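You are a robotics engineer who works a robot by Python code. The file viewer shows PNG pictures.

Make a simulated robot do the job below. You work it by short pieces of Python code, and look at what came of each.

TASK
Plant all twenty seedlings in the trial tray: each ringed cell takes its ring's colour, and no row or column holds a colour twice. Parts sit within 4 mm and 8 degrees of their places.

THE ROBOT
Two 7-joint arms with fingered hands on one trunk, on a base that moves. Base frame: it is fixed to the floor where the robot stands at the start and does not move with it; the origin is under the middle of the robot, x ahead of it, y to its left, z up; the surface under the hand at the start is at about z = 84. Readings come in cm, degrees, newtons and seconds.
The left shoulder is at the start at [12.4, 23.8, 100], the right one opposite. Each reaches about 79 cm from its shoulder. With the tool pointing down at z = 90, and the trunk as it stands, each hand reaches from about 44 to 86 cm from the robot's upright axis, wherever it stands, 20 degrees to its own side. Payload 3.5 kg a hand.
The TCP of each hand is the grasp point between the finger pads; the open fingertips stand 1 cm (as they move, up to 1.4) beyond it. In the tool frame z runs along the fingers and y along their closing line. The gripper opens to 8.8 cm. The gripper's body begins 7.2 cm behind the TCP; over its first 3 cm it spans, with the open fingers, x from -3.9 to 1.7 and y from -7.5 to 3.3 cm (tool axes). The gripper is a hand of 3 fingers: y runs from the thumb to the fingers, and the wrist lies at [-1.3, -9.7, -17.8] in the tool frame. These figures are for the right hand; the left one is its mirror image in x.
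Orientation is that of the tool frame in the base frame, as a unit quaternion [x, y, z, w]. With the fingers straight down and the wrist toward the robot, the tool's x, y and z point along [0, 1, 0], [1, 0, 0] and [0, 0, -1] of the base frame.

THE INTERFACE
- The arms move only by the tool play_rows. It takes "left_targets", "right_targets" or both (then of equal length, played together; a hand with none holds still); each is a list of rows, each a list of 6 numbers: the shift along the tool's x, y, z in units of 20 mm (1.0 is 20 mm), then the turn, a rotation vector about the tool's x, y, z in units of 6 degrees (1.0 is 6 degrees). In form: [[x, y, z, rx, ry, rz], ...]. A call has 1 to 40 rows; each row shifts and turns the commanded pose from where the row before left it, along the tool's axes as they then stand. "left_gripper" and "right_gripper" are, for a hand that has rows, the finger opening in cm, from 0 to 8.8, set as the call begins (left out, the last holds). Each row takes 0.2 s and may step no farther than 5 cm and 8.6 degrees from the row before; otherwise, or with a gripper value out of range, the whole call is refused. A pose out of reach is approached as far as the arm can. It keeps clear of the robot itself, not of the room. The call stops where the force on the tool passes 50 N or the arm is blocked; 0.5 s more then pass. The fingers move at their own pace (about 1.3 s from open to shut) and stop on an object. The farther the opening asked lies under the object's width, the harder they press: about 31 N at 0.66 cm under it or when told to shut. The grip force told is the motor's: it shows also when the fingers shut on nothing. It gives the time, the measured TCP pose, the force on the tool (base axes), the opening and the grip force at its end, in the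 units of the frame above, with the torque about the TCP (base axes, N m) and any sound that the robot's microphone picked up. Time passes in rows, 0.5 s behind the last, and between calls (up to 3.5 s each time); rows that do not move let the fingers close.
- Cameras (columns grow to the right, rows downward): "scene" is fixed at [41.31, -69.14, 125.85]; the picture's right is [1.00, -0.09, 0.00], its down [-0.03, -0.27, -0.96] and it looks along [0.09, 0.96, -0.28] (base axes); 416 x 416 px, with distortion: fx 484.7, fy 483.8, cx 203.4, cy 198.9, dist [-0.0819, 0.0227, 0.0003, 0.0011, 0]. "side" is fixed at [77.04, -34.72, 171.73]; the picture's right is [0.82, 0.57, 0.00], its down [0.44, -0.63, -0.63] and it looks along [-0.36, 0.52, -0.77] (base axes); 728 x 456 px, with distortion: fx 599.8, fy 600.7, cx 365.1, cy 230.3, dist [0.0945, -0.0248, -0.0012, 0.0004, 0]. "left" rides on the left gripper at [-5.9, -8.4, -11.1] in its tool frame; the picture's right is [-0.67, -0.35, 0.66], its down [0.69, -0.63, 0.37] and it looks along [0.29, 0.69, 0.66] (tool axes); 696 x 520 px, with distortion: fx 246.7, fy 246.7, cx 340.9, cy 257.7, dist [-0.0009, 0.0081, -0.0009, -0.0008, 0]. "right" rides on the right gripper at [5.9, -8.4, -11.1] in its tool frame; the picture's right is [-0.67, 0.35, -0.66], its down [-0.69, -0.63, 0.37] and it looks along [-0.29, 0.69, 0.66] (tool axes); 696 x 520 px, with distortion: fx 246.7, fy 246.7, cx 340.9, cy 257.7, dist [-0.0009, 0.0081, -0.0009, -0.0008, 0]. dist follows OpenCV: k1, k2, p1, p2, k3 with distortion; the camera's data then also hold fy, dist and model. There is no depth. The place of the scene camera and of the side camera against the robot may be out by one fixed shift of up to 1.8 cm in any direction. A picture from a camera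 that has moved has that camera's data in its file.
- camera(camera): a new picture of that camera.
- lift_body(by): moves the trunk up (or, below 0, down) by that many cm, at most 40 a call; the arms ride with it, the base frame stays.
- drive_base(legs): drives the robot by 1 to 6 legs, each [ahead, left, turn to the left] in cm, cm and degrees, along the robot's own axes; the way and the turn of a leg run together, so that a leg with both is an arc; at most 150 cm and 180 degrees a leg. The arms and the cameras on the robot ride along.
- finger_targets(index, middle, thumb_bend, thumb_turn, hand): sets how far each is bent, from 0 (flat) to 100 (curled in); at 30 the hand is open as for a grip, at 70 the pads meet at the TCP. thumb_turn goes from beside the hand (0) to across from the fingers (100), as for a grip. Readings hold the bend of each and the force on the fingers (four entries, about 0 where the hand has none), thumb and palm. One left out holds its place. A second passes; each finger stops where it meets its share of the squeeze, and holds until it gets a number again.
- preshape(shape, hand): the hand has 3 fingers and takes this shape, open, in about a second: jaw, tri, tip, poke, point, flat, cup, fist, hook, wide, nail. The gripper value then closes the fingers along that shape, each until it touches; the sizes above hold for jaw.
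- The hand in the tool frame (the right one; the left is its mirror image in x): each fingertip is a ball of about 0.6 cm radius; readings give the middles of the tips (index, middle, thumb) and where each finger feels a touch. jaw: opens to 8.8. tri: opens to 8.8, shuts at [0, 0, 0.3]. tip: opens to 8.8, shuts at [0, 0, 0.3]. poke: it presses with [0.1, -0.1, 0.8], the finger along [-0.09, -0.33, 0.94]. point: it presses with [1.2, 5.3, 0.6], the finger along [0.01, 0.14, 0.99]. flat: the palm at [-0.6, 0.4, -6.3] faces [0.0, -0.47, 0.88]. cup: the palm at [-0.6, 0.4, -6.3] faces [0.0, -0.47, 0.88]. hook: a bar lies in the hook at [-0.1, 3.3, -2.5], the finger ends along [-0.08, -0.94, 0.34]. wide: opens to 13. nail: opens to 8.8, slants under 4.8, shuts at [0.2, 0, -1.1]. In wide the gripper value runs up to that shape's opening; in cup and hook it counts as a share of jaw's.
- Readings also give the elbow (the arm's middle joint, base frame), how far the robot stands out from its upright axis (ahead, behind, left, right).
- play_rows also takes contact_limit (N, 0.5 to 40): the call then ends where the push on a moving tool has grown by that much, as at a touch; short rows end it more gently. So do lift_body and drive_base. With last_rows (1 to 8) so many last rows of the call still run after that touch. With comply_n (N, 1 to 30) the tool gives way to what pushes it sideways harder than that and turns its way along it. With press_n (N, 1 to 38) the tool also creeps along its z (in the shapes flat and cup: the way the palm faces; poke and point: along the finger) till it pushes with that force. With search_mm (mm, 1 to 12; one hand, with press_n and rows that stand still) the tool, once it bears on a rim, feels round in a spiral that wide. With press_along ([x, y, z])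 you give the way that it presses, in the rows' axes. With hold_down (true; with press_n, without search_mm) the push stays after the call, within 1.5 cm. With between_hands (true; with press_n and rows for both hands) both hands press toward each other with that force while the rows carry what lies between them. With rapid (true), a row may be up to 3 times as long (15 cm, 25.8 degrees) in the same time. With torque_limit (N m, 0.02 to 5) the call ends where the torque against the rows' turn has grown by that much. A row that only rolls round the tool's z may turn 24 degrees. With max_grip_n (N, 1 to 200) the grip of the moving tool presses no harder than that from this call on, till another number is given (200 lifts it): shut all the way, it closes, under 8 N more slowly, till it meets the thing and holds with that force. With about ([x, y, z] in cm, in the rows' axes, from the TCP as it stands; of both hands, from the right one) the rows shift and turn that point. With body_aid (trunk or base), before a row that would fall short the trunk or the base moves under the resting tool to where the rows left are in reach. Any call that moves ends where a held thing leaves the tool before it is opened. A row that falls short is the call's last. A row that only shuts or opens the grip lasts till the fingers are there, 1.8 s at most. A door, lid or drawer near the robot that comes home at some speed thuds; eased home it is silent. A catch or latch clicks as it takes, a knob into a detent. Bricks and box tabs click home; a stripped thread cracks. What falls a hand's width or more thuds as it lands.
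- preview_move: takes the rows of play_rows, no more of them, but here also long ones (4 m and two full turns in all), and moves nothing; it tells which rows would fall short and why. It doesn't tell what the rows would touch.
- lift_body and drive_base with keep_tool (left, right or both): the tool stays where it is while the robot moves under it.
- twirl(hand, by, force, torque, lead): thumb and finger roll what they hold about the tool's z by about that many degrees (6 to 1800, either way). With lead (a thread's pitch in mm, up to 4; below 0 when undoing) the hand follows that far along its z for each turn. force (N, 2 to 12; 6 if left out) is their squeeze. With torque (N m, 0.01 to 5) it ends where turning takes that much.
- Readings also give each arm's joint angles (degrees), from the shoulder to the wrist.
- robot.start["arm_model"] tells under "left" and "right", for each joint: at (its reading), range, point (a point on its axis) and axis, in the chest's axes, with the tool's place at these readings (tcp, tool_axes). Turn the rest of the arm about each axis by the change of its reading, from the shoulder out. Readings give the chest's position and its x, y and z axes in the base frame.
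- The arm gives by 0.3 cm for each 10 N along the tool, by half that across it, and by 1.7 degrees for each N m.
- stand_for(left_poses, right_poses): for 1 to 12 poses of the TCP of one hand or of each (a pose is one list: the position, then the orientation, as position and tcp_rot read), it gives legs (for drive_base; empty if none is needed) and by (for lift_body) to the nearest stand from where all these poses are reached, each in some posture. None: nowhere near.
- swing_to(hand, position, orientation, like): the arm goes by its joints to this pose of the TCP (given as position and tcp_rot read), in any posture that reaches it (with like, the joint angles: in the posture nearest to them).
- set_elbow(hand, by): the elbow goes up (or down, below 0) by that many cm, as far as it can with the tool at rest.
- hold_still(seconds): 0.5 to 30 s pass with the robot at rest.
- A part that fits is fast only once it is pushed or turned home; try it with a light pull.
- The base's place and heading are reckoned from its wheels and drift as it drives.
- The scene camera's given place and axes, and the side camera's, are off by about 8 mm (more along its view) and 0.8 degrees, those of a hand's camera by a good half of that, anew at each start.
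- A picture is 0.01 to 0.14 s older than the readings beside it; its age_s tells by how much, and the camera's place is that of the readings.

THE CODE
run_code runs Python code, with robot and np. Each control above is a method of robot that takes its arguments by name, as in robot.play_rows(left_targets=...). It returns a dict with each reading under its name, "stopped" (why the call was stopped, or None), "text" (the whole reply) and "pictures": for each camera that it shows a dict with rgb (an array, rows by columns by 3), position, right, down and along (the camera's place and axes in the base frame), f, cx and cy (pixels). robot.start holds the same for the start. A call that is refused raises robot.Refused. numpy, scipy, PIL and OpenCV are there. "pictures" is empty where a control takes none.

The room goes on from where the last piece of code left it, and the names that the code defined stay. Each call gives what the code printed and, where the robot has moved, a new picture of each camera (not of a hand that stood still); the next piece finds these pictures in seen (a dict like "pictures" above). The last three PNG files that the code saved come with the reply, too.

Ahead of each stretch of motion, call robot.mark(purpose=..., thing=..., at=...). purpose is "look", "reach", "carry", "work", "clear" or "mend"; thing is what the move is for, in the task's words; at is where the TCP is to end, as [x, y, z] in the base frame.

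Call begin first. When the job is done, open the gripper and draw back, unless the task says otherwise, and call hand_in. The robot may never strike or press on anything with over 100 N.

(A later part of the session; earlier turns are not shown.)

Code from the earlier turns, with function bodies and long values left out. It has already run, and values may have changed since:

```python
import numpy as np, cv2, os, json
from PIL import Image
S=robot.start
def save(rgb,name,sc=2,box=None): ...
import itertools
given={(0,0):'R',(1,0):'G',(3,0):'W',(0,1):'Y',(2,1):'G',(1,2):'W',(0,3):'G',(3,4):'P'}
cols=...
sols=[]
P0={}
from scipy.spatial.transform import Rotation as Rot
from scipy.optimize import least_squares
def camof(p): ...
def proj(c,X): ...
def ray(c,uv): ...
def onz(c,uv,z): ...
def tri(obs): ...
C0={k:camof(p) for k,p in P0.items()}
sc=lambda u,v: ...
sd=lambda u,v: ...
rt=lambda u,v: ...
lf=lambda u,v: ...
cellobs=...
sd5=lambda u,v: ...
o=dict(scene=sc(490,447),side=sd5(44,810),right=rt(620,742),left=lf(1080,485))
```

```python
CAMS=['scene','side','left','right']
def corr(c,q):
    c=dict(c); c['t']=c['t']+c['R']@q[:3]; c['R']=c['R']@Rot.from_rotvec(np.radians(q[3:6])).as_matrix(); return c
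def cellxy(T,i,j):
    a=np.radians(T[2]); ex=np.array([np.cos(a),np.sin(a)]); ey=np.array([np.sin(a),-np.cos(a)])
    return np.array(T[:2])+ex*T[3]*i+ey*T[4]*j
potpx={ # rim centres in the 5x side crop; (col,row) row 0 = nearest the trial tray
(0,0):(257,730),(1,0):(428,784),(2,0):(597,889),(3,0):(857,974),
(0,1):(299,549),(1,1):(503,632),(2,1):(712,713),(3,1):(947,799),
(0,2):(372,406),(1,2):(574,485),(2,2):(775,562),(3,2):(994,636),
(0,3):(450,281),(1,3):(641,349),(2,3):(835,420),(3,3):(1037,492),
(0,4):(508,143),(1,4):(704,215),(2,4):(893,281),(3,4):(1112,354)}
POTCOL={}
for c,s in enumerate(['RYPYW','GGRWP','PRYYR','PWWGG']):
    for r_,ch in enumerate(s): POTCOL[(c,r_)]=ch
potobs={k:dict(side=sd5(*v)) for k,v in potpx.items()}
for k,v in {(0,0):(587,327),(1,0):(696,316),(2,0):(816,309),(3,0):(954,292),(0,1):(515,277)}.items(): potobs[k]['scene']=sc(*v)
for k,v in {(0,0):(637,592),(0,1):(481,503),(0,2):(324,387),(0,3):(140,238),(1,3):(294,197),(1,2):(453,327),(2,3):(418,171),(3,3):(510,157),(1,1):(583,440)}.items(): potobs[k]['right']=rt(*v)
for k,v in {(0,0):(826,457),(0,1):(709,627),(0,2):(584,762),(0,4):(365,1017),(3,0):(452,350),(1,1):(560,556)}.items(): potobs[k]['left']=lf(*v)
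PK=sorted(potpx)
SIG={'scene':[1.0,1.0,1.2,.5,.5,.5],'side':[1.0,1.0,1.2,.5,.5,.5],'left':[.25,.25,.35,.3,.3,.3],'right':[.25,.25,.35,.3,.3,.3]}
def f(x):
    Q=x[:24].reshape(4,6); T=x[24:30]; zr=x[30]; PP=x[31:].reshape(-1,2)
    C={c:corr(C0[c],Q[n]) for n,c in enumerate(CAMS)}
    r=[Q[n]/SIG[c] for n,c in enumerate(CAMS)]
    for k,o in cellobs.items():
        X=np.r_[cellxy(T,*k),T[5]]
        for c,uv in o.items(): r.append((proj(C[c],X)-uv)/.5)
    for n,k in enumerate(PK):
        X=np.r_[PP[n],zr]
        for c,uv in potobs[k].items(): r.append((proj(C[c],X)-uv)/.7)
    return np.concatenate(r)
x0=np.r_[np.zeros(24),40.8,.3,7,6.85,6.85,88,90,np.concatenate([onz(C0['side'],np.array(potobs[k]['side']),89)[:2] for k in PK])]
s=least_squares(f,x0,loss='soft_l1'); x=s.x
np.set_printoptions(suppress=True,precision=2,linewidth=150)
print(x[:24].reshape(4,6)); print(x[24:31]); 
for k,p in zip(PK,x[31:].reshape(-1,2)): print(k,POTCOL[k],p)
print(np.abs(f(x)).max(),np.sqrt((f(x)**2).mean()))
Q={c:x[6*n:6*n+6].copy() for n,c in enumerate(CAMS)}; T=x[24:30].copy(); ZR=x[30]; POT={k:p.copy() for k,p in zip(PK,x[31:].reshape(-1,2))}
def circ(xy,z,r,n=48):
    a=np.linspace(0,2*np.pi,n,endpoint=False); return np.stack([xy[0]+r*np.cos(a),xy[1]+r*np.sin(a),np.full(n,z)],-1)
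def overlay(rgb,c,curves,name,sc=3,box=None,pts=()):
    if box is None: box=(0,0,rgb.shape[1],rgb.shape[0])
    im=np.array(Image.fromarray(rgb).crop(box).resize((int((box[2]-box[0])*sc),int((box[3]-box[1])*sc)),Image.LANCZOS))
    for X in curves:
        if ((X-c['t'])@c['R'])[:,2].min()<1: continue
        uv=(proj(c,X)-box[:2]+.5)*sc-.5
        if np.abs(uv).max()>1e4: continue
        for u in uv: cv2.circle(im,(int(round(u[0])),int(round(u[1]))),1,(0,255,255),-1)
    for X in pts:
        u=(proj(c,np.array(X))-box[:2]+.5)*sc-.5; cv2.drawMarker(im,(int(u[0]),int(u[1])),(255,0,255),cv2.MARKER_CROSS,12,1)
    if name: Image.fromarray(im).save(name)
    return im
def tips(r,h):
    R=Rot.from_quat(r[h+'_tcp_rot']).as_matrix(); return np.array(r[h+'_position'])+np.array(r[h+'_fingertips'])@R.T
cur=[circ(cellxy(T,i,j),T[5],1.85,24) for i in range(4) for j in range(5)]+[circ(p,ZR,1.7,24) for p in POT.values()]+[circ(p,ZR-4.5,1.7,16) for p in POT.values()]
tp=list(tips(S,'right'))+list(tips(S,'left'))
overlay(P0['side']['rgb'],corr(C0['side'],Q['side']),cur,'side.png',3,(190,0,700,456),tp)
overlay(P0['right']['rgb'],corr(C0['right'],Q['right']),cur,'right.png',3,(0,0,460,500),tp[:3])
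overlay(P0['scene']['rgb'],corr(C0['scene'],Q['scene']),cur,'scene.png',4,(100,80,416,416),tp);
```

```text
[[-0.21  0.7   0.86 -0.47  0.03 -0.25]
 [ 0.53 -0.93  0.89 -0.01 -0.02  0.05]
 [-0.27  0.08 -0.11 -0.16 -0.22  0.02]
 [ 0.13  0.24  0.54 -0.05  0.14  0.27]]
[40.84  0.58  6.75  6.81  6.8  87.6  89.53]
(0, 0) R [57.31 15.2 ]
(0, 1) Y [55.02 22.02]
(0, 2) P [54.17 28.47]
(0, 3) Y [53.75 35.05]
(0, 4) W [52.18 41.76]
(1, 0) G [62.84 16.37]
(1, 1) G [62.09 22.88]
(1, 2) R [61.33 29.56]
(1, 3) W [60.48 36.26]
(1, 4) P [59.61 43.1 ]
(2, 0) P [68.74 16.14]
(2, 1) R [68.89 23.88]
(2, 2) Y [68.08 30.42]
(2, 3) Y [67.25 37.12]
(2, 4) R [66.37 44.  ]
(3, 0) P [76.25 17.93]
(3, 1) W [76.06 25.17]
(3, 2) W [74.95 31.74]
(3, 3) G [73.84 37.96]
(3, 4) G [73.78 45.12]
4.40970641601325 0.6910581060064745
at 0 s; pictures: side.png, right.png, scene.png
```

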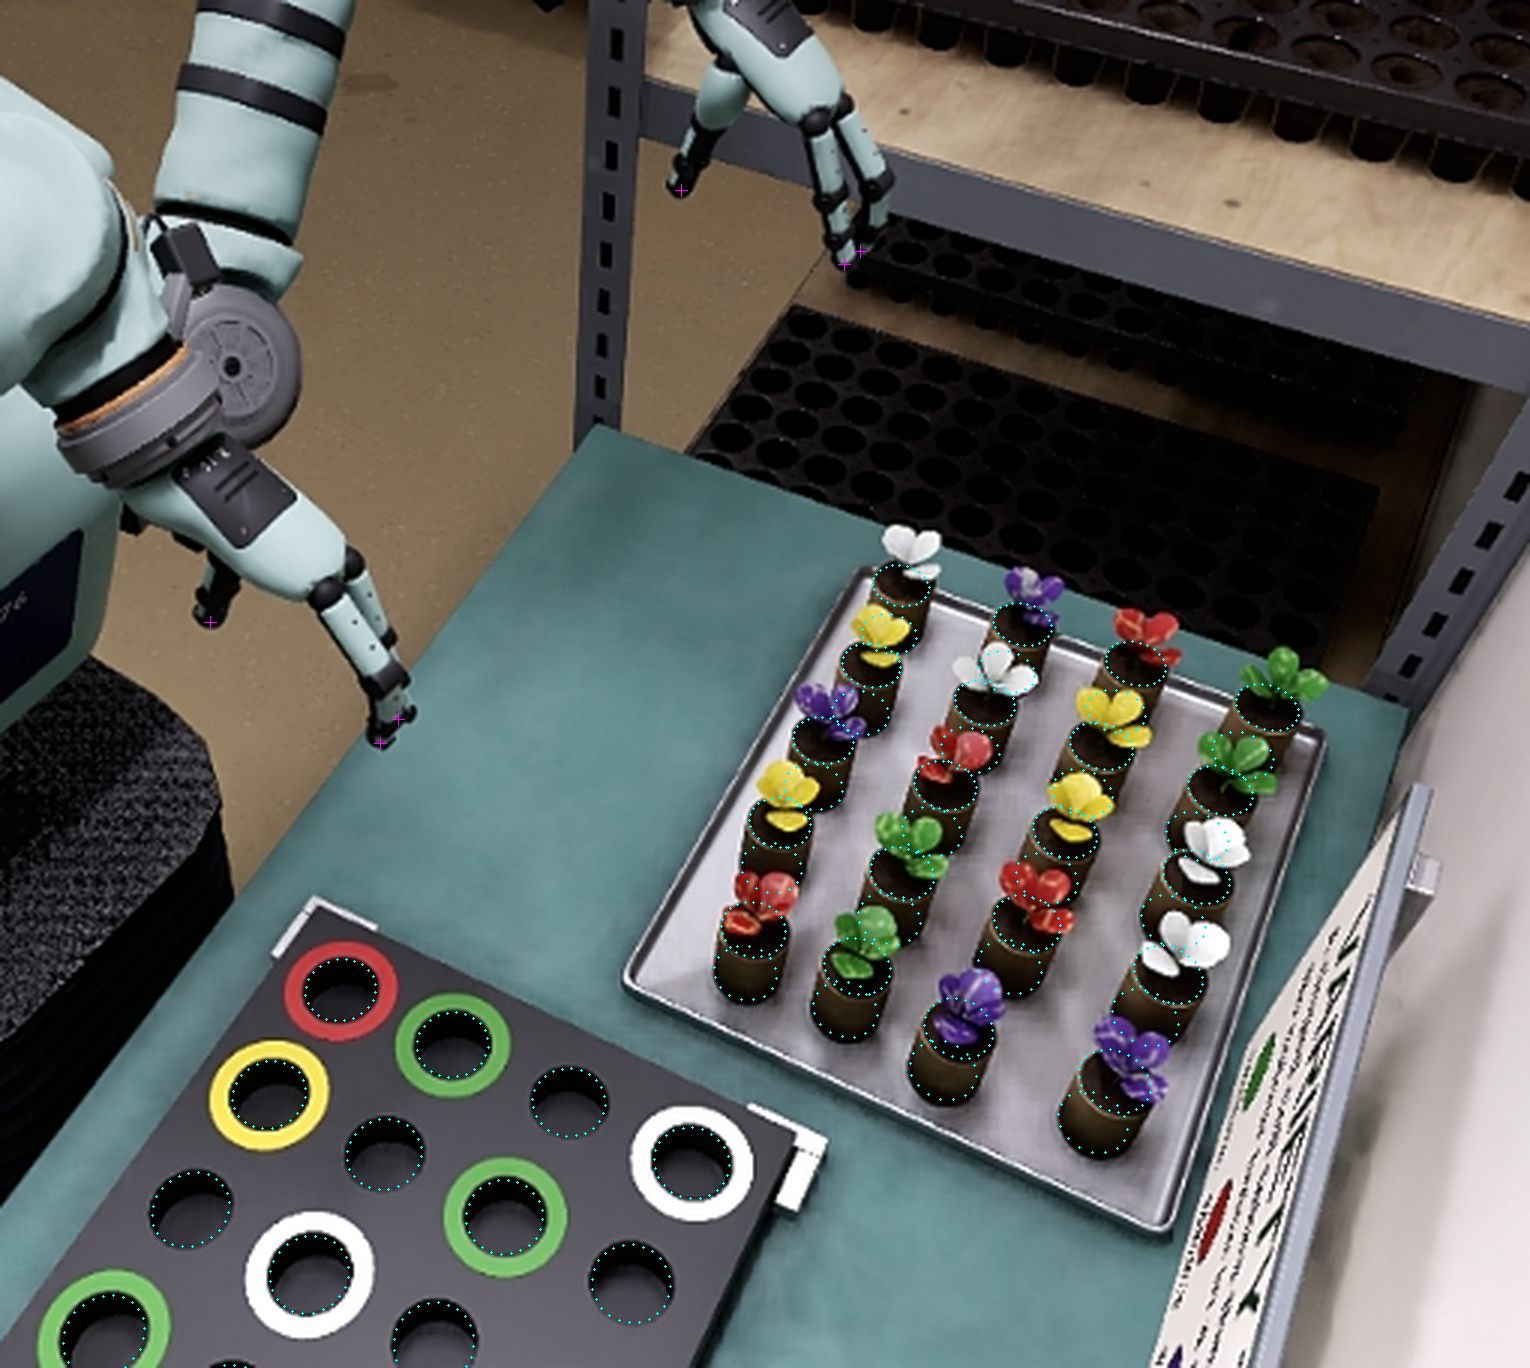

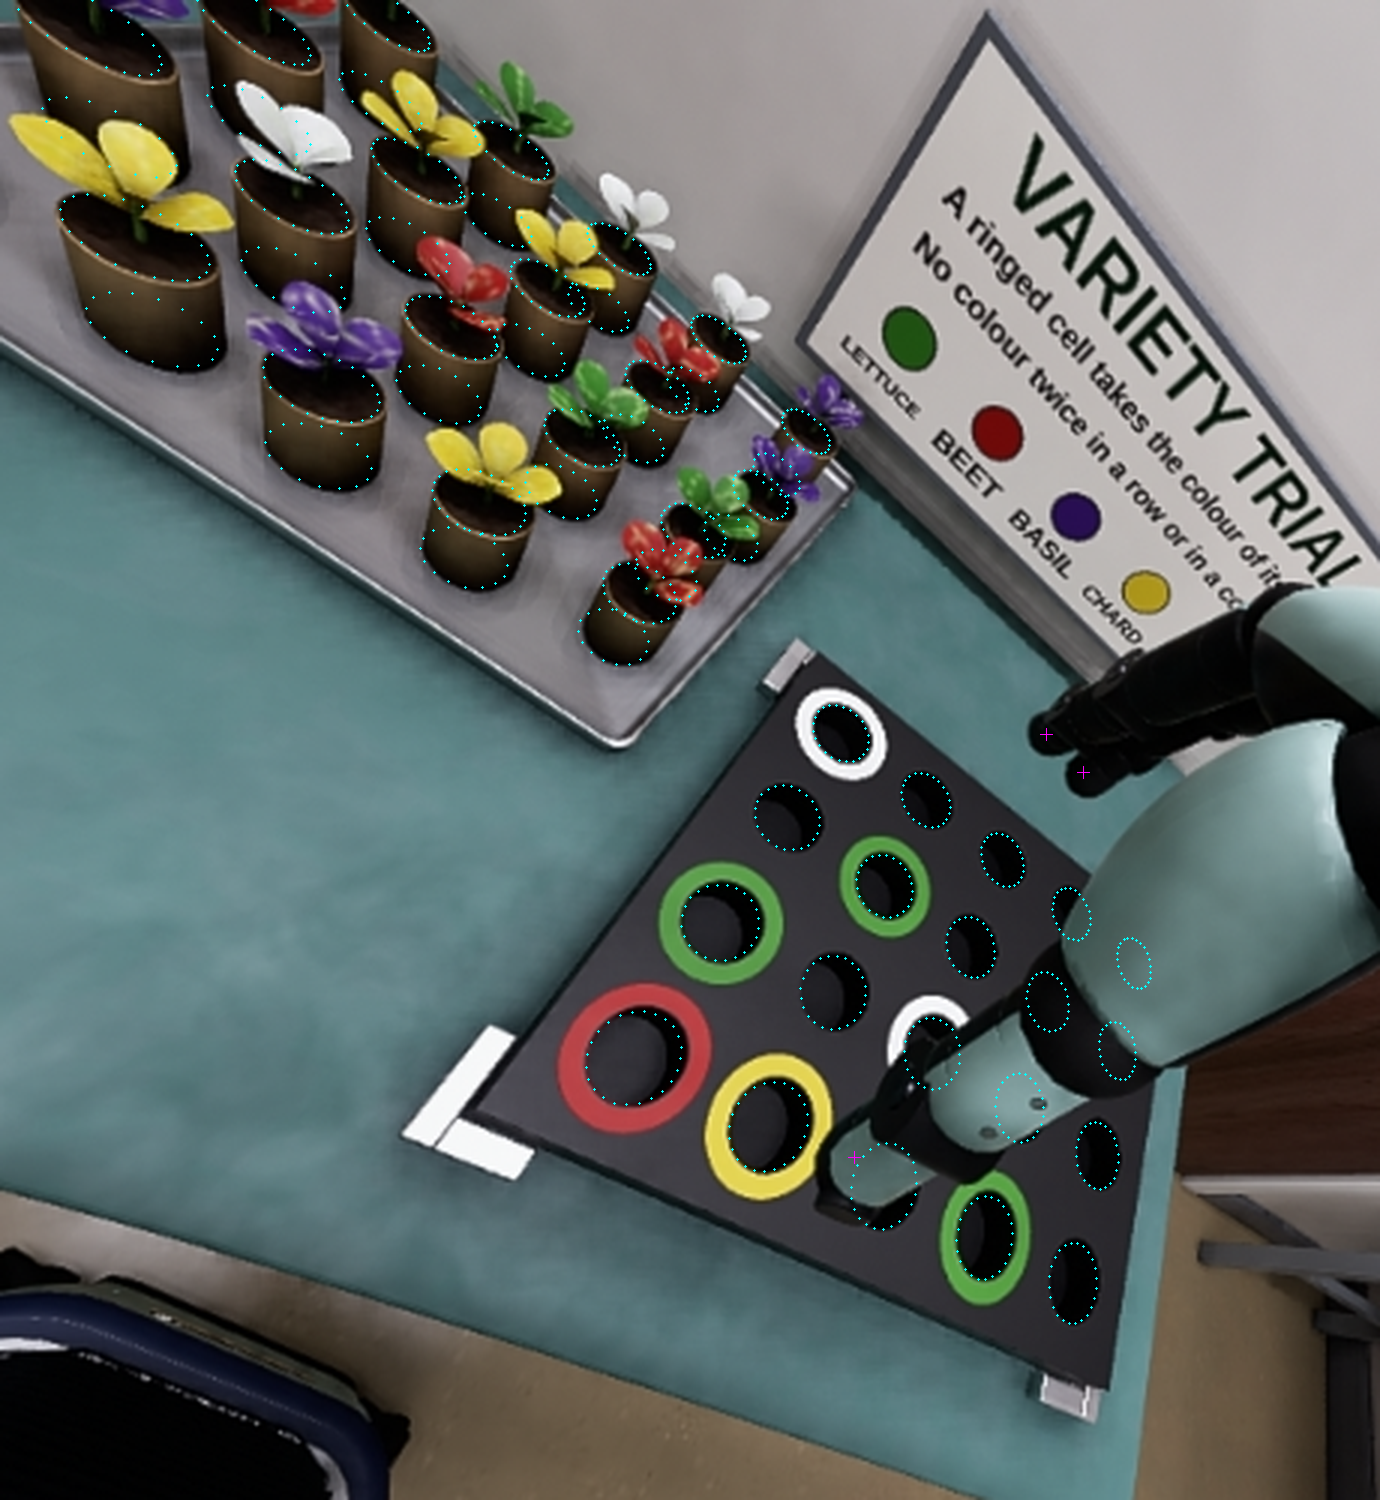

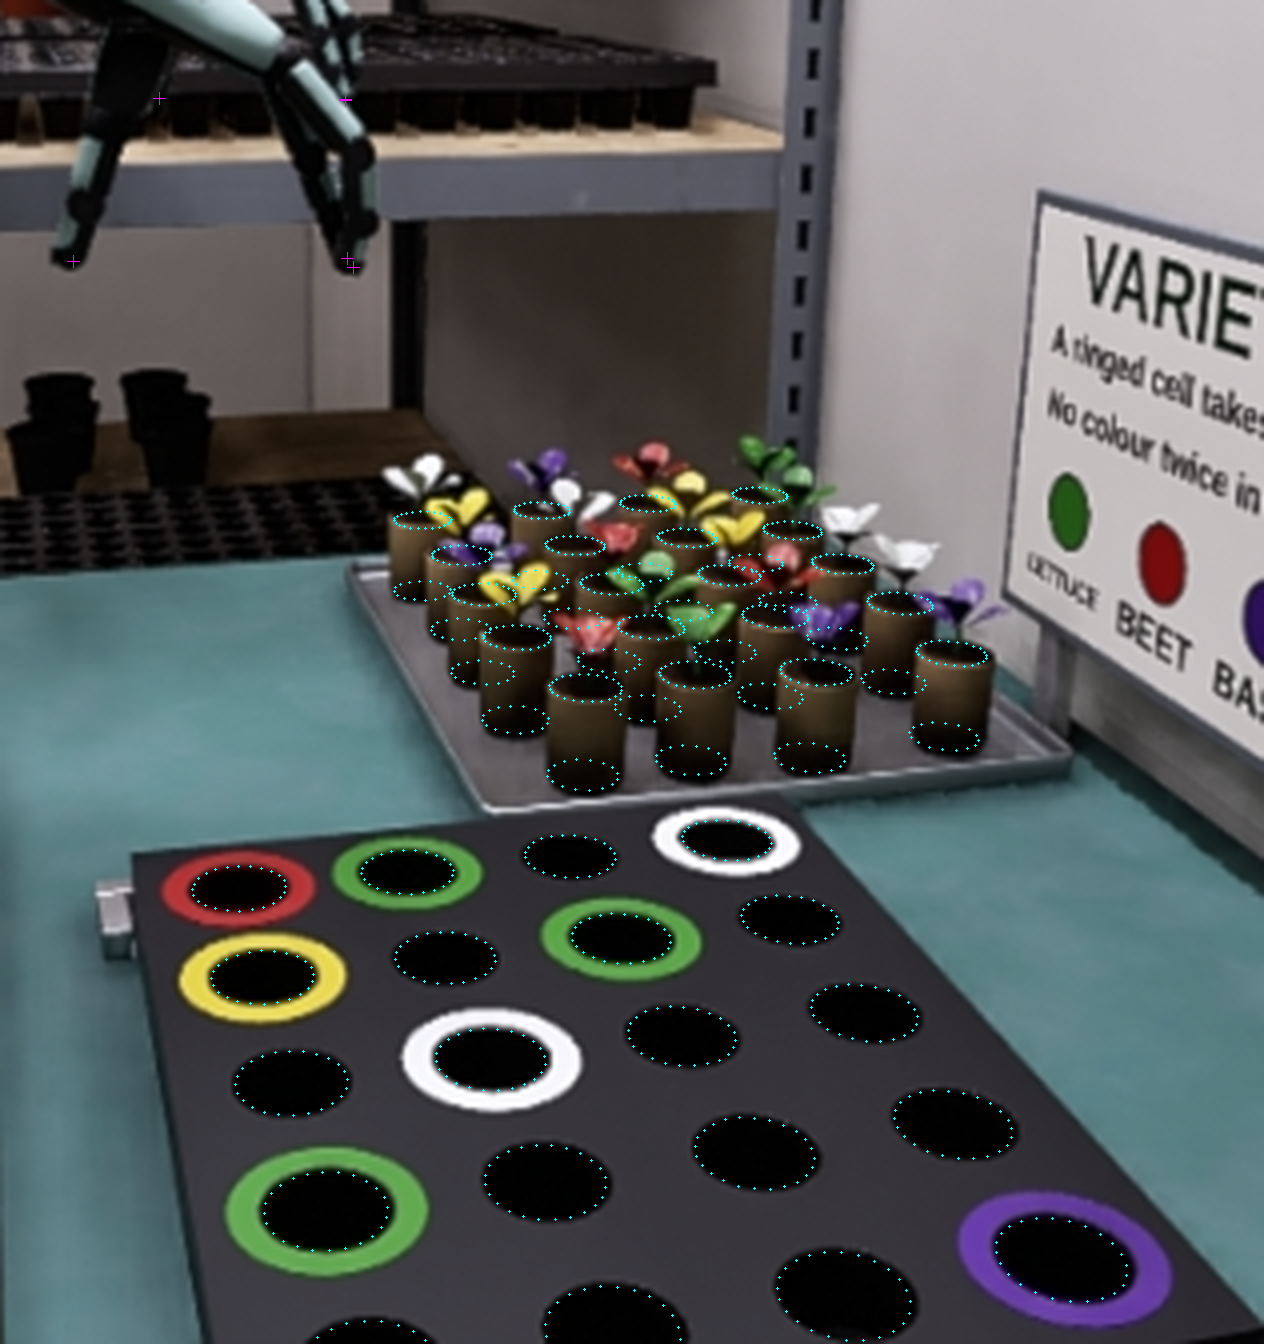

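```python
def Rdown(yaw):
    a=np.radians(yaw); y=np.array([np.cos(a),np.sin(a),0]); z=np.array([0,0,-1.]); return np.stack([np.cross(y,z),y,z],1)
def quat(R): return Rot.from_matrix(R).as_quat().tolist()
print(quat(Rdown(0)))
def pose(xy,z,yaw): return [float(xy[0]),float(xy[1]),float(z)]+quat(Rdown(yaw))
for ys,yt in [(52,-38),(20,-20),(7,-38)]:
    L=[pose(POT[k],z,ys) for k in [(0,0),(3,0),(0,4),(3,4)] for z in (88.8,)]+[pose(cellxy(T,*k),88.8,yt) for k in [(0,0),(3,0),(0,4),(3,4)]]+[pose(POT[(3,4)],99,ys),pose(cellxy(T,3,4),99,yt),pose(cellxy(T,0,0),99,yt)]
    r=robot.stand_for(left_poses=L); print(ys,yt,r['text'])
C={c:corr(C0[c],Q[c]) for c in CAMS}
s3=lambda u,v:np.array((190+u/3-.5,v/3-.5)); c4=lambda u,v:np.array((100+u/4-.5,80+v/4-.5))
print('table corner near-left',onz(C['side'],s3(596,425),84.7),'far-left',onz(C['side'],s3(1408,710),84.7),'front edge',onz(C['side'],s3(5,1200),84.7))
print('sign top corner',tri([(C['side'],s3(1420,787)),(C['scene'],c4(1040,192)),(C['right'],np.array(rt(989,12)))]))
print('sign low corner',tri([(C['scene'],c4(1003,597)),(C['right'],np.array(rt(797,343))),(C['left'],np.array(lf(322,390)))]))
def ony(c,uv,y):
    d=ray(c,uv); return c['t']+d*((y-c['t'][1])/d[1])
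for y in (50,53,56):
    print(y,'shelf edge',ony(C['side'],s3(645,82),y),ony(C['side'],s3(1525,325),y),ony(C['scene'],c4(780,150),y),ony(C['scene'],c4(300,158),y),'upright',ony(C['side'],s3(610,200),y),ony(C['scene'],np.array([88.,130]),y))
print([cellxy(T,*k) for k in [(0,0),(3,0),(0,4),(3,4)]])
```

```text
[0.7071067811865475, 0.7071067811865475, 0.0, 0.0]
52 -38 legs: [[0.0, 22.5, 0.0], [0.0, 0.0, -60.0]]
by: -10.0
20 -20 legs: [[-7.5, 15.0, 0.0], [0.0, 0.0, -60.0]]
by: 10.0
7 -38 legs: [[0.0, 22.5, 0.0], [0.0, 0.0, -60.0]]
by: -10.0
table corner near-left [25.88 47.66 84.7 ] far-left [80.46 54.28 84.7 ] front edge [ 33.28 -17.11  84.7 ]
sign top corner (array([ 80.92,  23.09, 111.82]), [array([-0.9,  0.7]), array([ 0.5, -0.4]), array([-0.6, -0.9])])
sign low corner (array([80.84, 22.93, 90.48]), [array([0.1, 0.3]), array([-0.9, -0.4]), array([ 0.1, -0.8])])
50 shelf edge [ 26.89  50.   110.6 ] [ 75.85  50.   114.81] [ 75.25  50.   110.57] [ 45.37  50.   110.25] upright [ 24.79  50.   101.54] [ 24.4   50.   107.84]
53 shelf edge [ 25.09  53.   108.4 ] [ 75.82  53.   112.77] [ 76.12  53.   110.21] [ 45.47  53.   109.88] upright [22.92 53.   99.02] [ 23.98  53.   107.4 ]
56 shelf edge [ 23.3  56.  106.2] [ 75.79  56.   110.72] [ 76.98  56.   109.84] [ 45.58  56.   109.51] upright [21.05 56.   96.49] [ 23.55  56.   106.97]
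[array([40.84,  0.58]), array([61.14,  2.98]), array([ 44.04, -26.45]), array([ 64.34, -24.05])]
at 0 s; pictures: scene, side
```

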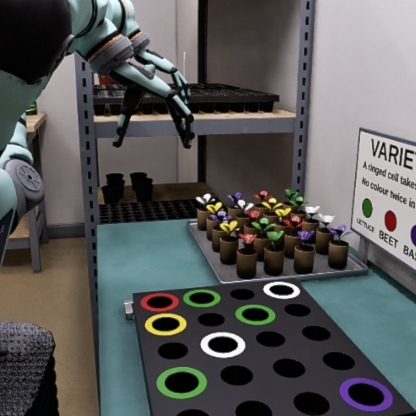

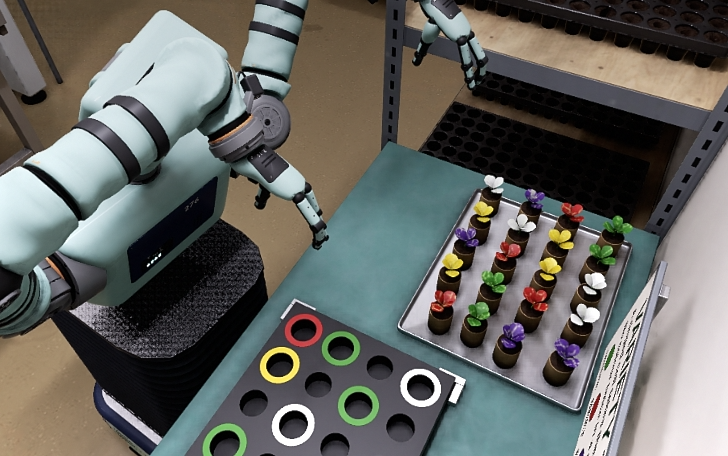

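```python
AM=S['arm_model']
def chest(r): return np.array(r['chest position'],float),Rot.from_matrix(np.array(r['chest axes']).T).as_matrix()
def rod(a,t):
    K=np.array([[0,-a[2],a[1]],[a[2],0,-a[0]],[-a[1],a[0],0]]); return np.eye(3)+np.sin(t)*K+(1-np.cos(t))*K@K
ARM={h:dict(at=np.array(m['at']),rng=np.array(m['range']),pt=np.array(m['point']),ax=np.array(m['axis'])/np.linalg.norm(m['axis'],axis=1)[:,None],tcp=np.array(m['tcp']),R=Rot.from_matrix(np.array(m['tool_axes']).T).as_matrix()) for h,m in AM.items()}
def fk(h,q,ch,jac=False):
    m=ARM[h]; R=ch[1].copy(); t=ch[0].copy(); P=[];A=[]
    for i in range(7):
        p=R@m['pt'][i]+t; P.append(p); A.append(R@m['ax'][i])
        R=R@rod(m['ax'][i],np.radians(q[i]-m['at'][i])); t=p-R@m['pt'][i]
    p=R@m['tcp']+t; Rt=R@m['R']; P=np.array(P);A=np.array(A)
    if jac: return p,Rt,P,np.vstack([np.cross(A,p-P).T,20*A.T])
    return p,Rt,P
def ik(h,p,R,ch,q0,it=80,margin=2):
    q=np.array(q0,float); lo,hi=ARM[h]['rng'].T; lo=lo+margin; hi=hi-margin; q=np.clip(q,lo,hi)
    for _ in range(it):
        pp,RR,P,J=fk(h,q,ch,True); e=np.r_[p-pp,20*Rot.from_matrix(R@RR.T).as_rotvec()]
        if np.linalg.norm(e)<.02: break
        W=np.ones(7)
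        for _2 in range(3):
            Jw=J*W; dq=W*(Jw.T@np.linalg.solve(Jw@Jw.T+2*np.eye(6),e))
            bad=((q<=lo+1e-6)&(dq<0))|((q>=hi-1e-6)&(dq>0))
            if not bad.any(): break
            W[bad]=0
        dq=np.degrees(dq); dq*=min(1,15/(np.abs(dq).max()+1e-9)); q=np.clip(q+dq,lo,hi)
    return q,np.linalg.norm(e),P
CH=chest(S)
print(fk('left',ARM['left']['at'],CH)); print(fk('right',ARM['right']['at'],CH))
rng=np.random.default_rng(0)
def anyik(h,p,R,ch,n=12):
    out=[]
    for k in range(n):
        q0=ARM[h]['at'] if k==0 else rng.uniform(*ARM[h]['rng'].T)
        q,e,P=ik(h,np.array(p),R,ch,q0)
        out.append((e,q,P))
    return out
for nm,xy in [('pot%s'%(k,),POT[k]) for k in [(0,0),(3,0),(0,4),(3,4)]]+[('cell%s'%(k,),cellxy(T,*k)) for k in [(0,0),(3,0),(0,4),(3,4)]]:
    for h in ('left','right'):
        print(nm,h,[(yaw,round(min(o[0] for o in anyik(h,np.r_[xy,88.8],Rdown(yaw),CH,6)),1)) for yaw in (-83,-38,7,52,97)])
```

```text
(array([ 42.02,  36.65, 115.63]), array([[-0.,  1.,  0.],
       [ 1.,  0., -0.],
       [-0.,  0., -1.]]), array([[ 10.51,  17.36,  99.83],
       [ 12.35,  23.84, 100.09],
       [ 10.  ,  30.21, 106.06],
       [  7.03,  44.6 , 121.43],
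       [ 14.98,  43.75, 126.74],
       [ 32.29,  37.91, 133.39],
       [ 35.61,  37.91, 129.01]]))
(array([ 40.06,   1.3 , 113.06]), array([[-0.,  1.,  0.],
       [ 1.,  0.,  0.],
       [ 0.,  0., -1.]]), array([[ 10.51, -17.24,  99.83],
       [ 12.33, -22.84, 103.11],
       [ 17.4 , -25.36, 110.15],
       [ 29.59, -28.49, 127.31],
       [ 30.96, -19.4 , 130.04],
       [ 30.34,   0.02, 130.82],
       [ 33.66,   0.02, 126.44]]))
pot(0, 0) left [(-83, np.float64(0.0)), (-38, np.float64(0.0)), (7, np.float64(0.0)), (52, np.float64(0.0)), (97, np.float64(1.3))]
pot(0, 0) right [(-83, np.float64(4.1)), (-38, np.float64(0.0)), (7, np.float64(0.0)), (52, np.float64(0.0)), (97, np.float64(0.0))]
pot(3, 0) left [(-83, np.float64(3.5)), (-38, np.float64(0.0)), (7, np.float64(0.0)), (52, np.float64(0.0)), (97, np.float64(4.6))]
pot(3, 0) right [(-83, np.float64(14.7)), (-38, np.float64(9.8)), (7, np.float64(5.9)), (52, np.float64(6.6)), (97, np.float64(10.5))]
pot(0, 4) left [(-83, np.float64(0.0)), (-38, np.float64(0.0)), (7, np.float64(0.0)), (52, np.float64(0.0)), (97, np.float64(0.0))]
pot(0, 4) right [(-83, np.float64(18.1)), (-38, np.float64(13.0)), (7, np.float64(8.1)), (52, np.float64(5.6)), (97, np.float64(8.0))]
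pot(3, 4) left [(-83, np.float64(7.3)), (-38, np.float64(1.7)), (7, np.float64(0.0)), (52, np.float64(4.9)), (97, np.float64(2.3))]
pot(3, 4) right [(-83, np.float64(28.6)), (-38, np.float64(25.4)), (7, np.float64(22.6)), (52, np.float64(18.8)), (97, np.float64(22.7))]
cell(0, 0) left [(-83, np.float64(0.0)), (-38, np.float64(0.0)), (7, np.float64(9.7)), (52, np.float64(9.5)), (97, np.float64(3.0))]
cell(0, 0) right [(-83, np.float64(0.0)), (-38, np.float64(0.0)), (7, np.float64(0.0)), (52, np.float64(0.0)), (97, np.float64(0.0))]
cell(3, 0) left [(-83, np.float64(0.0)), (-38, np.float64(0.0)), (7, np.float64(0.0)), (52, np.float64(0.0)), (97, np.float64(0.9))]
cell(3, 0) right [(-83, np.float64(0.0)), (-38, np.float64(0.0)), (7, np.float64(0.0)), (52, np.float64(0.0)), (97, np.float64(0.0))]
cell(0, 4) left [(-83, np.float64(0.0)), (-38, np.float64(0.0)), (7, np.float64(0.0)), (52, np.float64(2.8)), (97, np.float64(6.2))]
cell(0, 4) right [(-83, np.float64(0.0)), (-38, np.float64(0.0)), (7, np.float64(0.0)), (52, np.float64(0.0)), (97, np.float64(0.0))]
cell(3, 4) left [(-83, np.float64(4.0)), (-38, np.float64(1.1)), (7, np.float64(3.2)), (52, np.float64(8.3)), (97, np.float64(12.7))]
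cell(3, 4) right [(-83, np.float64(0.0)), (-38, np.float64(0.0)), (7, np.float64(0.0)), (52, np.float64(0.0)), (97, np.float64(0.0))]
at 0 s; pictures: none, as the robot has not moved
```

```python
def ikm(h,p,R,ch,q0,it=120):
    # IK with null-space push away from the joint limits
    lo,hi=ARM[h]['rng'].T; q=np.array(q0,float)
    for k in range(it):
        pp,RR,P,J=fk(h,q,ch,True); e=np.r_[p-pp,20*Rot.from_matrix(R@RR.T).as_rotvec()]
        Ji=J.T@np.linalg.inv(J@J.T+1*np.eye(6)); N=np.eye(7)-np.linalg.pinv(J)@J
        g=np.exp(-(q-lo)/20)-np.exp(-(hi-q)/20)
        dq=np.degrees(Ji@e)+(N@g*25 if k<it-15 else 0)
        dq*=min(1,12/(np.abs(dq).max()+1e-9)); q=np.clip(q+dq,lo,hi)
    return q,np.linalg.norm(e),P,np.minimum(q-lo,hi-q).min()
def branches(h,p,R,ch,n=25):
    res=[]
    for k in range(n):
        q,e,P,m=ikm(h,p,R,ch,rng.uniform(*ARM[h]['rng'].T))
        if e<.1 and not any(np.abs(q-o[0]).max()<15 for o in res): res.append((q,m,P[3]))
    return sorted(res,key=lambda o:-o[1])
for nm,xy,yaw in [('pot12',POT[(1,2)],52),('pot12',POT[(1,2)],7),('pot12',POT[(1,2)],-38),('cell12',cellxy(T,1,2),-38),('cell00',cellxy(T,0,0),-38),('cell00',cellxy(T,0,0),-60)]:
    print(nm,yaw)
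    for q,m,el in branches('left',np.r_[xy,88.8],Rdown(yaw),CH): print('   ',q.round(0),round(m),el.round(0))
print('pedestal', tri([(C['side'],np.array([262.,268])),(C['scene'],np.array([53.,332]))]))
save(P0['side']['rgb'],'side.png',3,(0,130,400,456))
save(P0['right']['rgb'],'right.png',3,(0,330,400,520))
```

```text
pot12 52
    [ 112.   73.  -86.  102.  105. -114.  142.] 30 [ 35.  43. 109.]
    [ 126.   72. -106.  102. -137.  101. -103.] 27 [ 34.  42. 113.]
    [ 76.  -5.  32. 100.  73. 139. 140.] 18 [37. 15. 85.]
    [  78.   -7.   35.  101.   -6. -136.   63.] 16 [37. 14. 85.]
    [  80.   61.  -39.  101.  160.  154. -155.] 4 [36. 43. 97.]
pot12 7
    [ 74.  76. -38. 107.  91. -98.  83.] 37 [ 31.  48. 100.]
    [ 112.   86.  -89.  108. -128.   72. -138.] 34 [ 29.  48. 110.]
    [  81.   -7.   48.  107.   22. -140.   22.] 16 [38. 14. 86.]
    [ 81.  -7.  49. 107.  94. 139.  94.] 16 [38. 14. 86.]
    [ 62.  28.  12. 106. 131. 154. 128.] 10 [36. 33. 83.]
    [-38. 140.  52.  98. 100. -54.  75.] 7 [ 28.  43. 115.]
    [ -36.  141.   48.   98. -106.   51. -132.] 6 [ 28.  43. 116.]
pot12 -38
    [ 64.  68. -18.  94. 111. -94.  22.] 50 [31. 47. 95.]
    [  68.   75.  -28.   94. -116.   85.  149.] 23 [30. 49. 98.]
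    [125.  -2. 110.  95.  76. 122.  36.] 21 [ 41.  11. 106.]
    [ 125.   -2.  110.   95.  -20. -122.  -60.] 21 [ 41.  11. 106.]
    [-49. 136.  60.  85. 143. -47. -11.] 11 [ 28.  45. 113.]
    [-36. 141.  41.  85. -43.  41. 137.] 6 [ 28.  43. 115.]
cell12 -38
    [  96.   20.  -51.  102.   87. -112.   89.] 42 [43. 21. 96.]
    [108.  28. -66. 103.  89. -94.  89.] 41 [ 43.  23. 103.]
    [ 75.  -9. -23. 101. 134. 147. 140.] 14 [35. 11. 84.]
cell00 -38
    [ 103.   51.  -62.  137.   96. -100.  103.] 7 [ 41.  35. 104.]
    [ 124.   57.  -85.  138. -134.   76. -121.] 6 [ 39.  35. 113.]
cell00 -60
    [ 96.  54. -56. 134.  98. -86.  68.] 10 [ 40.  38. 101.]
    [ 125.   62.  -88.  135. -118.   55. -144.] 9 [ 37.  38. 113.]
    [  75.   34.  -32.  133. -158.  123.  170.] 2 [39. 32. 89.]
pedestal (array([21.04, 11.11, 76.41]), [array([0.2, 0.2]), array([-0.3, -0.2])])
at 0 s; pictures: side.png, right.png
```

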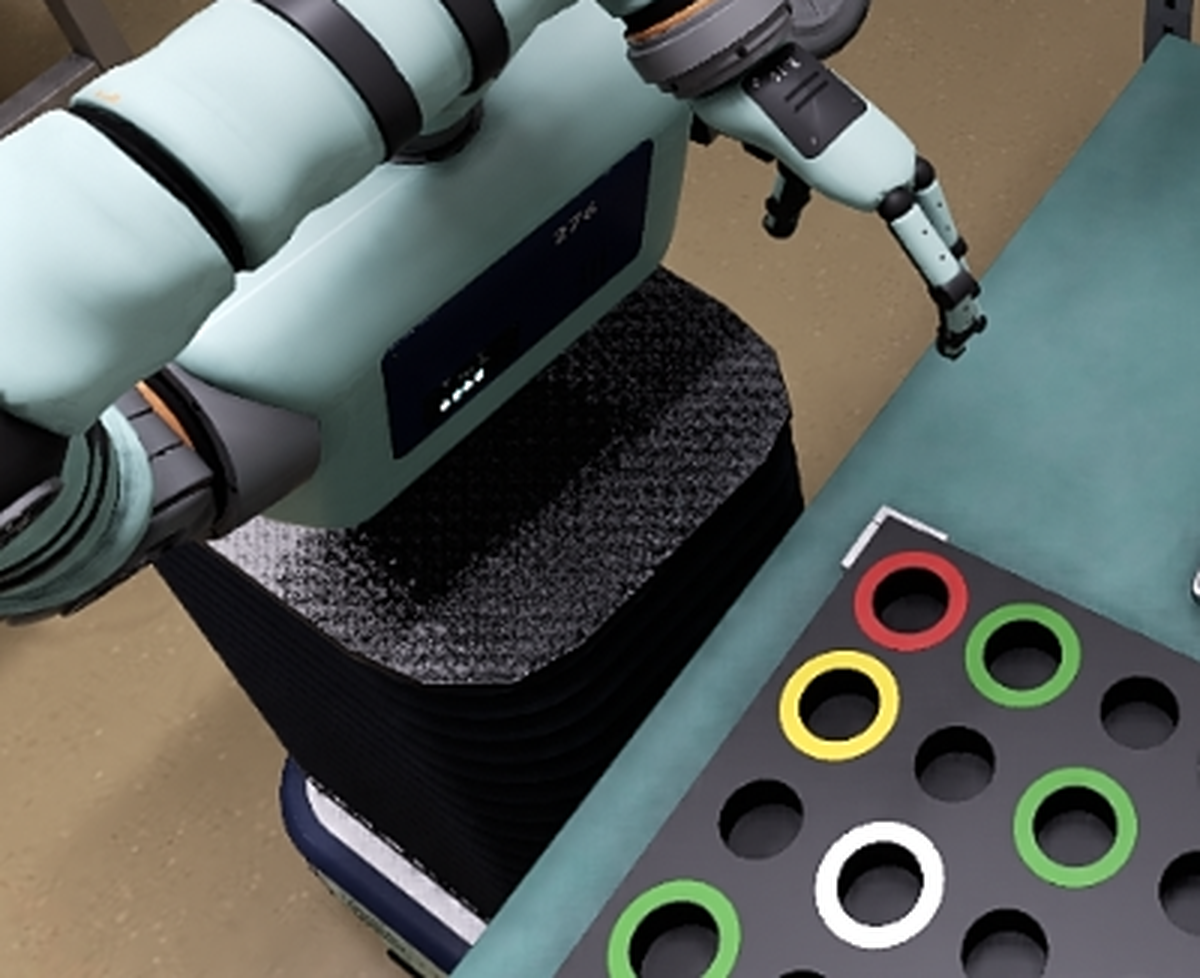

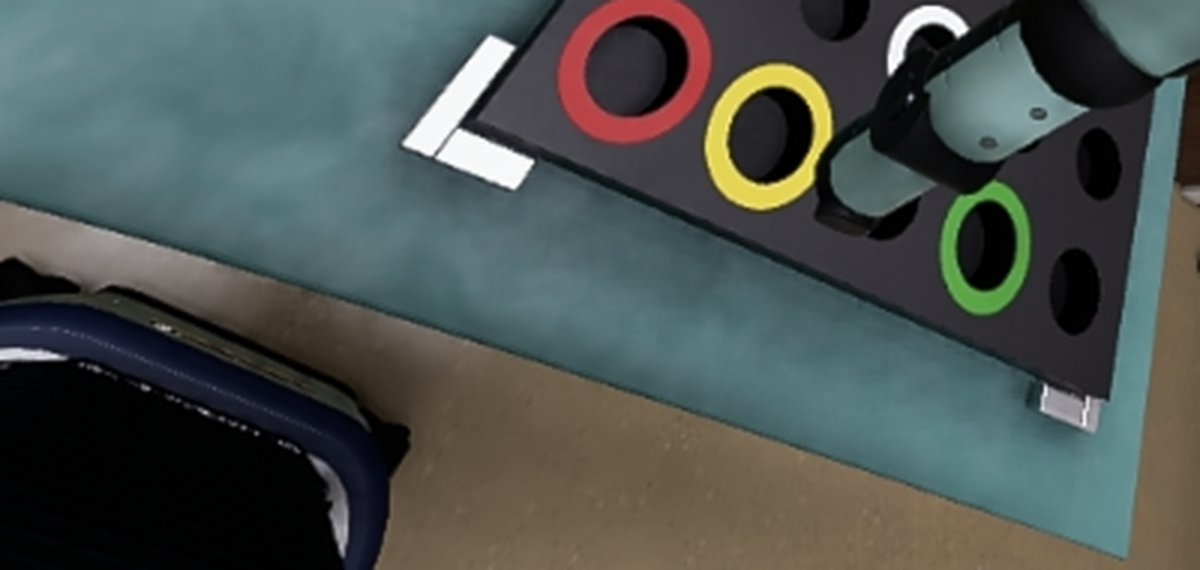

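```python
def shiftch(ch,dx,dy): return (ch[0]+[dx,dy,0],ch[1])
qn=np.array([100,60,-65,102,100,-105,100.])
for (dx,dy),cs in [((-5,-10),(0,1)),((4,-7),(2,3))]:
    ch=shiftch(CH,dx,dy); print('stand',dx,dy)
    for c_ in cs:
        for r_ in (0,2,3,4):
            s_=''
            for yaw in (-38,7,45,60):
                q,e,P,m=ikm('left',np.r_[POT[(c_,r_)],88.8],Rdown(yaw),ch,qn)
                q2,e2,P2,m2=ikm('left',np.r_[POT[(c_,r_)],98.8],Rdown(yaw),ch,q)
                s_+=' | %d: e%.1f/%.1f m%d/%d q7 %d el%s'%(yaw,e,e2,m,m2,q[6],P[3].round(0))
            print('pot',c_,r_,s_)
        for j in (0,2,4):
            s_=''
            for yaw in (-83,-38):
                q,e,P,m=ikm('left',np.r_[cellxy(T,c_,j),88.8],Rdown(yaw),ch,qn)
                q2,e2,P2,m2=ikm('left',np.r_[cellxy(T,c_,j),98.8],Rdown(yaw),ch,q)
                s_+=' | %d: e%.1f/%.1f m%d/%d q%s el%s'%(yaw,e,e2,m,m2,q.round(0),P[3].round(0))
            print('cell',c_,j,s_)
def torows(p0,R0,poses):
    rows=[]; p=np.array(p0,float); R=R0
    for pp,RR in poses:
        rows.append(np.r_[R.T@(pp-p)/2, np.degrees(Rot.from_matrix(R.T@RR).as_rotvec())/6].tolist()); p=np.array(pp,float); R=RR
    return rows
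def cur(r,h): return np.array(r[h+'_position'],float),Rot.from_quat(r[h+'_tcp_rot']).as_matrix()
r=robot.preview_move(right_targets=torows(*cur(S,'right'),[(np.array([27,-36,112.]),Rdown(-20))]))
print({k:v for k,v in r.items() if k!='pictures'})
save(P0['right']['rgb'],'right.png',4,(340,230,696,520))
```

```text
stand -5 -10
pot 0 0  | -38: e0.0/0.0 m49/44 q7 25 el[28. 36. 96.] | 7: e0.0/0.0 m38/44 q7 89 el[ 28.  36. 101.] | 45: e0.0/0.0 m32/37 q7 139 el[ 31.  31. 109.] | 60: e0.0/0.0 m18/23 q7 153 el[ 32.  28. 112.]
pot 0 2  | -38: e0.0/0.0 m46/34 q7 10 el[22. 40. 95.] | 7: e0.0/0.0 m39/45 q7 67 el[ 20.  41. 100.] | 45: e0.0/0.0 m37/43 q7 121 el[ 23.  39. 105.] | 60: e0.0/0.0 m32/35 q7 139 el[ 25.  38. 108.]
pot 0 3  | -38: e0.0/0.0 m42/32 q7 1 el[21. 40. 94.] | 7: e0.0/0.0 m46/53 q7 53 el[ 17.  43. 100.] | 45: e0.0/0.0 m42/48 q7 107 el[ 20.  41. 104.] | 60: e0.0/0.0 m44/41 q7 127 el[ 22.  40. 106.]
pot 0 4  | -38: e0.0/0.0 m40/29 q7 -6 el[21. 40. 95.] | 7: e0.0/0.0 m46/54 q7 36 el[ 14.  43. 105.] | 45: e0.0/0.0 m48/51 q7 94 el[ 17.  42. 104.] | 60: e0.0/0.0 m49/45 q7 114 el[ 19.  42. 105.]
cell 0 0  | -83: e0.0/0.0 m22/23 q[ 75.  64. -35. 121. 125. -88.  14.] el[29. 35. 97.] | -38: e0.0/0.0 m8/15 q[ 81.  67. -42. 136. 100. -95.  76.] el[29. 35. 99.]
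cell 0 2  | -83: e0.0/0.0 m34/37 q[ 92.  44. -51. 109. 112. -84.  24.] el[36. 24. 98.] | -38: e0.0/0.0 m23/29 q[102.  45. -62. 121.  92. -95.  90.] el[ 37.  22. 102.]
cell 0 4  | -83: e0.0/0.0 m44/43 q[104.  21. -59.  85. 106. -79.  23.] el[ 38.  11. 100.] | -38: e0.0/0.0 m43/45 q[111.  21. -68.  95.  89. -92.  89.] el[ 38.   9. 103.]
pot 1 0  | -38: e0.0/0.0 m57/49 q7 16 el[31. 33. 96.] | 7: e0.0/0.0 m53/59 q7 77 el[ 31.  33. 100.] | 45: e0.0/0.0 m44/45 q7 127 el[ 33.  29. 106.] | 60: e0.0/0.0 m29/33 q7 142 el[ 34.  26. 109.]
pot 1 2  | -38: e0.0/0.0 m51/44 q7 0 el[28. 35. 95.] | 7: e0.0/0.0 m58/61 q7 57 el[25. 38. 99.] | 45: e0.0/0.0 m57/48 q7 109 el[ 28.  36. 103.] | 60: e0.0/0.0 m44/43 q7 127 el[ 30.  34. 105.]
pot 1 3  | -38: e0.0/0.0 m51/41 q7 -8 el[28. 36. 96.] | 7: e0.0/0.0 m65/61 q7 44 el[23. 39. 98.] | 45: e0.0/0.0 m61/51 q7 97 el[ 26.  38. 102.] | 60: e0.0/0.0 m54/45 q7 116 el[ 27.  37. 104.]
pot 1 4  | -38: e0.0/0.5 m29/10 q7 -23 el[30. 34. 99.] | 7: e0.0/0.0 m65/57 q7 30 el[23. 40. 98.] | 45: e0.0/0.0 m66/54 q7 83 el[ 24.  39. 101.] | 60: e0.0/0.0 m59/48 q7 102 el[ 25.  38. 102.]
cell 1 0  | -83: e0.0/0.0 m36/24 q[ 78.  58. -36. 105. 127. -94.   5.] el[31. 32. 96.] | -38: e0.0/0.0 m22/29 q[ 82.  65. -44. 121.  99. -89.  62.] el[30. 34. 99.]
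cell 1 2  | -83: e0.0/0.0 m48/37 q[ 92.  39. -47.  93. 116. -89.  12.] el[37. 22. 97.] | -38: e0.0/0.0 m36/42 q[ 99.  44. -59. 108.  91. -91.  74.] el[ 37.  22. 101.]
cell 1 4  | -83: e0.0/0.0 m40/38 q[103.  17. -53.  67. 110. -84.   9.] el[38.  9. 99.] | -38: e0.0/0.0 m43/43 q[109.  20. -65.  81.  87. -87.  73.] el[ 38.   9. 102.]
stand 4 -7
pot 2 0  | -38: e0.0/0.0 m54/47 q7 25 el[39. 37. 97.] | 7: e0.0/0.0 m44/50 q7 88 el[ 40.  37. 101.] | 45: e0.0/0.0 m34/39 q7 137 el[ 42.  32. 108.] | 60: e0.0/0.0 m21/25 q7 150 el[ 43.  29. 112.]
pot 2 2  | -38: e0.0/0.0 m50/40 q7 6 el[35. 40. 95.] | 7: e0.0/0.0 m50/56 q7 64 el[33. 42. 99.] | 45: e0.0/0.0 m50/47 q7 116 el[ 36.  40. 104.] | 60: e0.0/0.0 m37/40 q7 134 el[ 38.  38. 107.]
pot 2 3  | -38: e0.0/0.0 m47/38 q7 -1 el[34. 41. 95.] | 7: e0.0/0.0 m56/60 q7 51 el[31. 44. 99.] | 45: e0.0/0.0 m53/49 q7 104 el[ 33.  42. 103.] | 60: e0.0/0.0 m48/43 q7 123 el[ 35.  41. 105.]
pot 2 4  | -38: e0.0/0.0 m48/39 q7 -11 el[35. 40. 96.] | 7: e0.0/0.0 m65/59 q7 38 el[29. 44. 98.] | 45: e0.0/0.0 m59/53 q7 91 el[ 31.  43. 102.] | 60: e0.0/0.0 m57/46 q7 110 el[ 33.  42. 103.]
cell 2 0  | -83: e0.0/0.0 m33/25 q[ 80.  58. -38. 110. 125. -91.  10.] el[41. 35. 96.] | -38: e0.0/0.0 m18/24 q[ 85.  63. -47. 126.  97. -91.  69.] el[40. 36. 99.]
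cell 2 2  | -83: e0.0/0.0 m47/38 q[ 93.  38. -50.  97. 113. -86.  17.] el[46. 24. 97.] | -38: e0.0/0.0 m34/40 q[101.  41. -61. 110.  91. -92.  81.] el[ 46.  24. 101.]
cell 2 4  | -83: e0.0/0.0 m38/37 q[105.  16. -56.  69. 108. -81.  13.] el[ 47.  11. 100.] | -38: e0.0/0.0 m40/40 q[111.  17. -66.  82.  87. -88.  78.] el[ 47.  10. 103.]
pot 3 0  | -38: e0.0/0.0 m59/50 q7 9 el[43. 31. 97.] | 7: e0.0/0.0 m67/60 q7 71 el[43. 32. 99.] | 45: e0.0/0.0 m52/45 q7 119 el[ 45.  28. 104.] | 60: e0.0/0.0 m37/40 q7 134 el[ 46.  25. 106.]
pot 3 2  | -38: e0.0/0.0 m45/32 q7 -7 el[41. 34. 97.] | 7: e0.0/0.0 m69/61 q7 51 el[38. 38. 98.] | 45: e0.0/0.0 m58/50 q7 101 el[ 41.  35. 102.] | 60: e0.0/0.0 m51/44 q7 118 el[ 42.  33. 103.]
pot 3 3  | -38: e0.0/0.3 m32/8 q7 -18 el[42. 34. 99.] | 7: e0.0/0.0 m64/56 q7 40 el[37. 39. 98.] | 45: e0.0/0.0 m62/52 q7 92 el[ 39.  38. 101.] | 60: e0.0/0.0 m54/46 q7 109 el[ 40.  36. 102.]
pot 3 4  | -38: e2.0/3.4 m12/12 q7 -35 el[ 42.  33. 106.] | 7: e0.0/0.0 m48/37 q7 24 el[37. 39. 98.] | 45: e0.0/0.0 m54/45 q7 76 el[ 38.  38. 100.] | 60: e0.0/0.0 m50/39 q7 93 el[ 40.  37. 101.]
cell 3 0  | -83: e0.0/0.0 m37/26 q[ 82.  51. -36.  92. 126. -98.   1.] el[43. 32. 95.] | -38: e0.0/0.0 m33/40 q[ 86.  60. -47. 110.  97. -88.  56.] el[41. 34. 99.]
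cell 3 2  | -83: e0.0/0.0 m48/39 q[ 94.  32. -45.  78. 116. -92.   5.] el[47. 21. 97.] | -38: e0.0/0.0 m49/55 q[ 99.  39. -58.  95.  91. -88.  65.] el[ 47.  23. 100.]
cell 3 4  | -83: e0.0/0.0 m31/27 q[107.   8. -47.  44. 110. -86.  -5.] el[ 46.   7. 100.] | -38: e0.0/0.0 m37/36 q[111.  15. -64.  65.  87. -82.  61.] el[ 46.   9. 102.]
{'stopped': None, 'text': "right hand would fall short: row 1 (row 1: the arm would meet the robot's body; short by 34.6 cm and 17.0 degrees; another posture of the arm reaches the last pose; with body_aid the robot looks for a place from which the rows are in reach)\nright fingertips at the last pose, as now bent (base frame): [[31.7, -37.4, 112.0], [31.3, -38.8, 111.9], [22.2, -34.5, 112.1]]", 'right hand would fall short': "row 1 (row 1: the arm would meet the robot's body; short by 34.6 cm and 17.0 degrees; another posture of the arm reaches the last pose; with body_aid the robot looks for a place from which the rows are in reach)", 'right fingertips at the last pose, as now bent (base frame)': [[31.7, -37.4, 112.0], [31.3, -38.8, 111.9], [22.2, -34.5, 112.1]]}
at 0 s; pictures: scene, side, right.png
```

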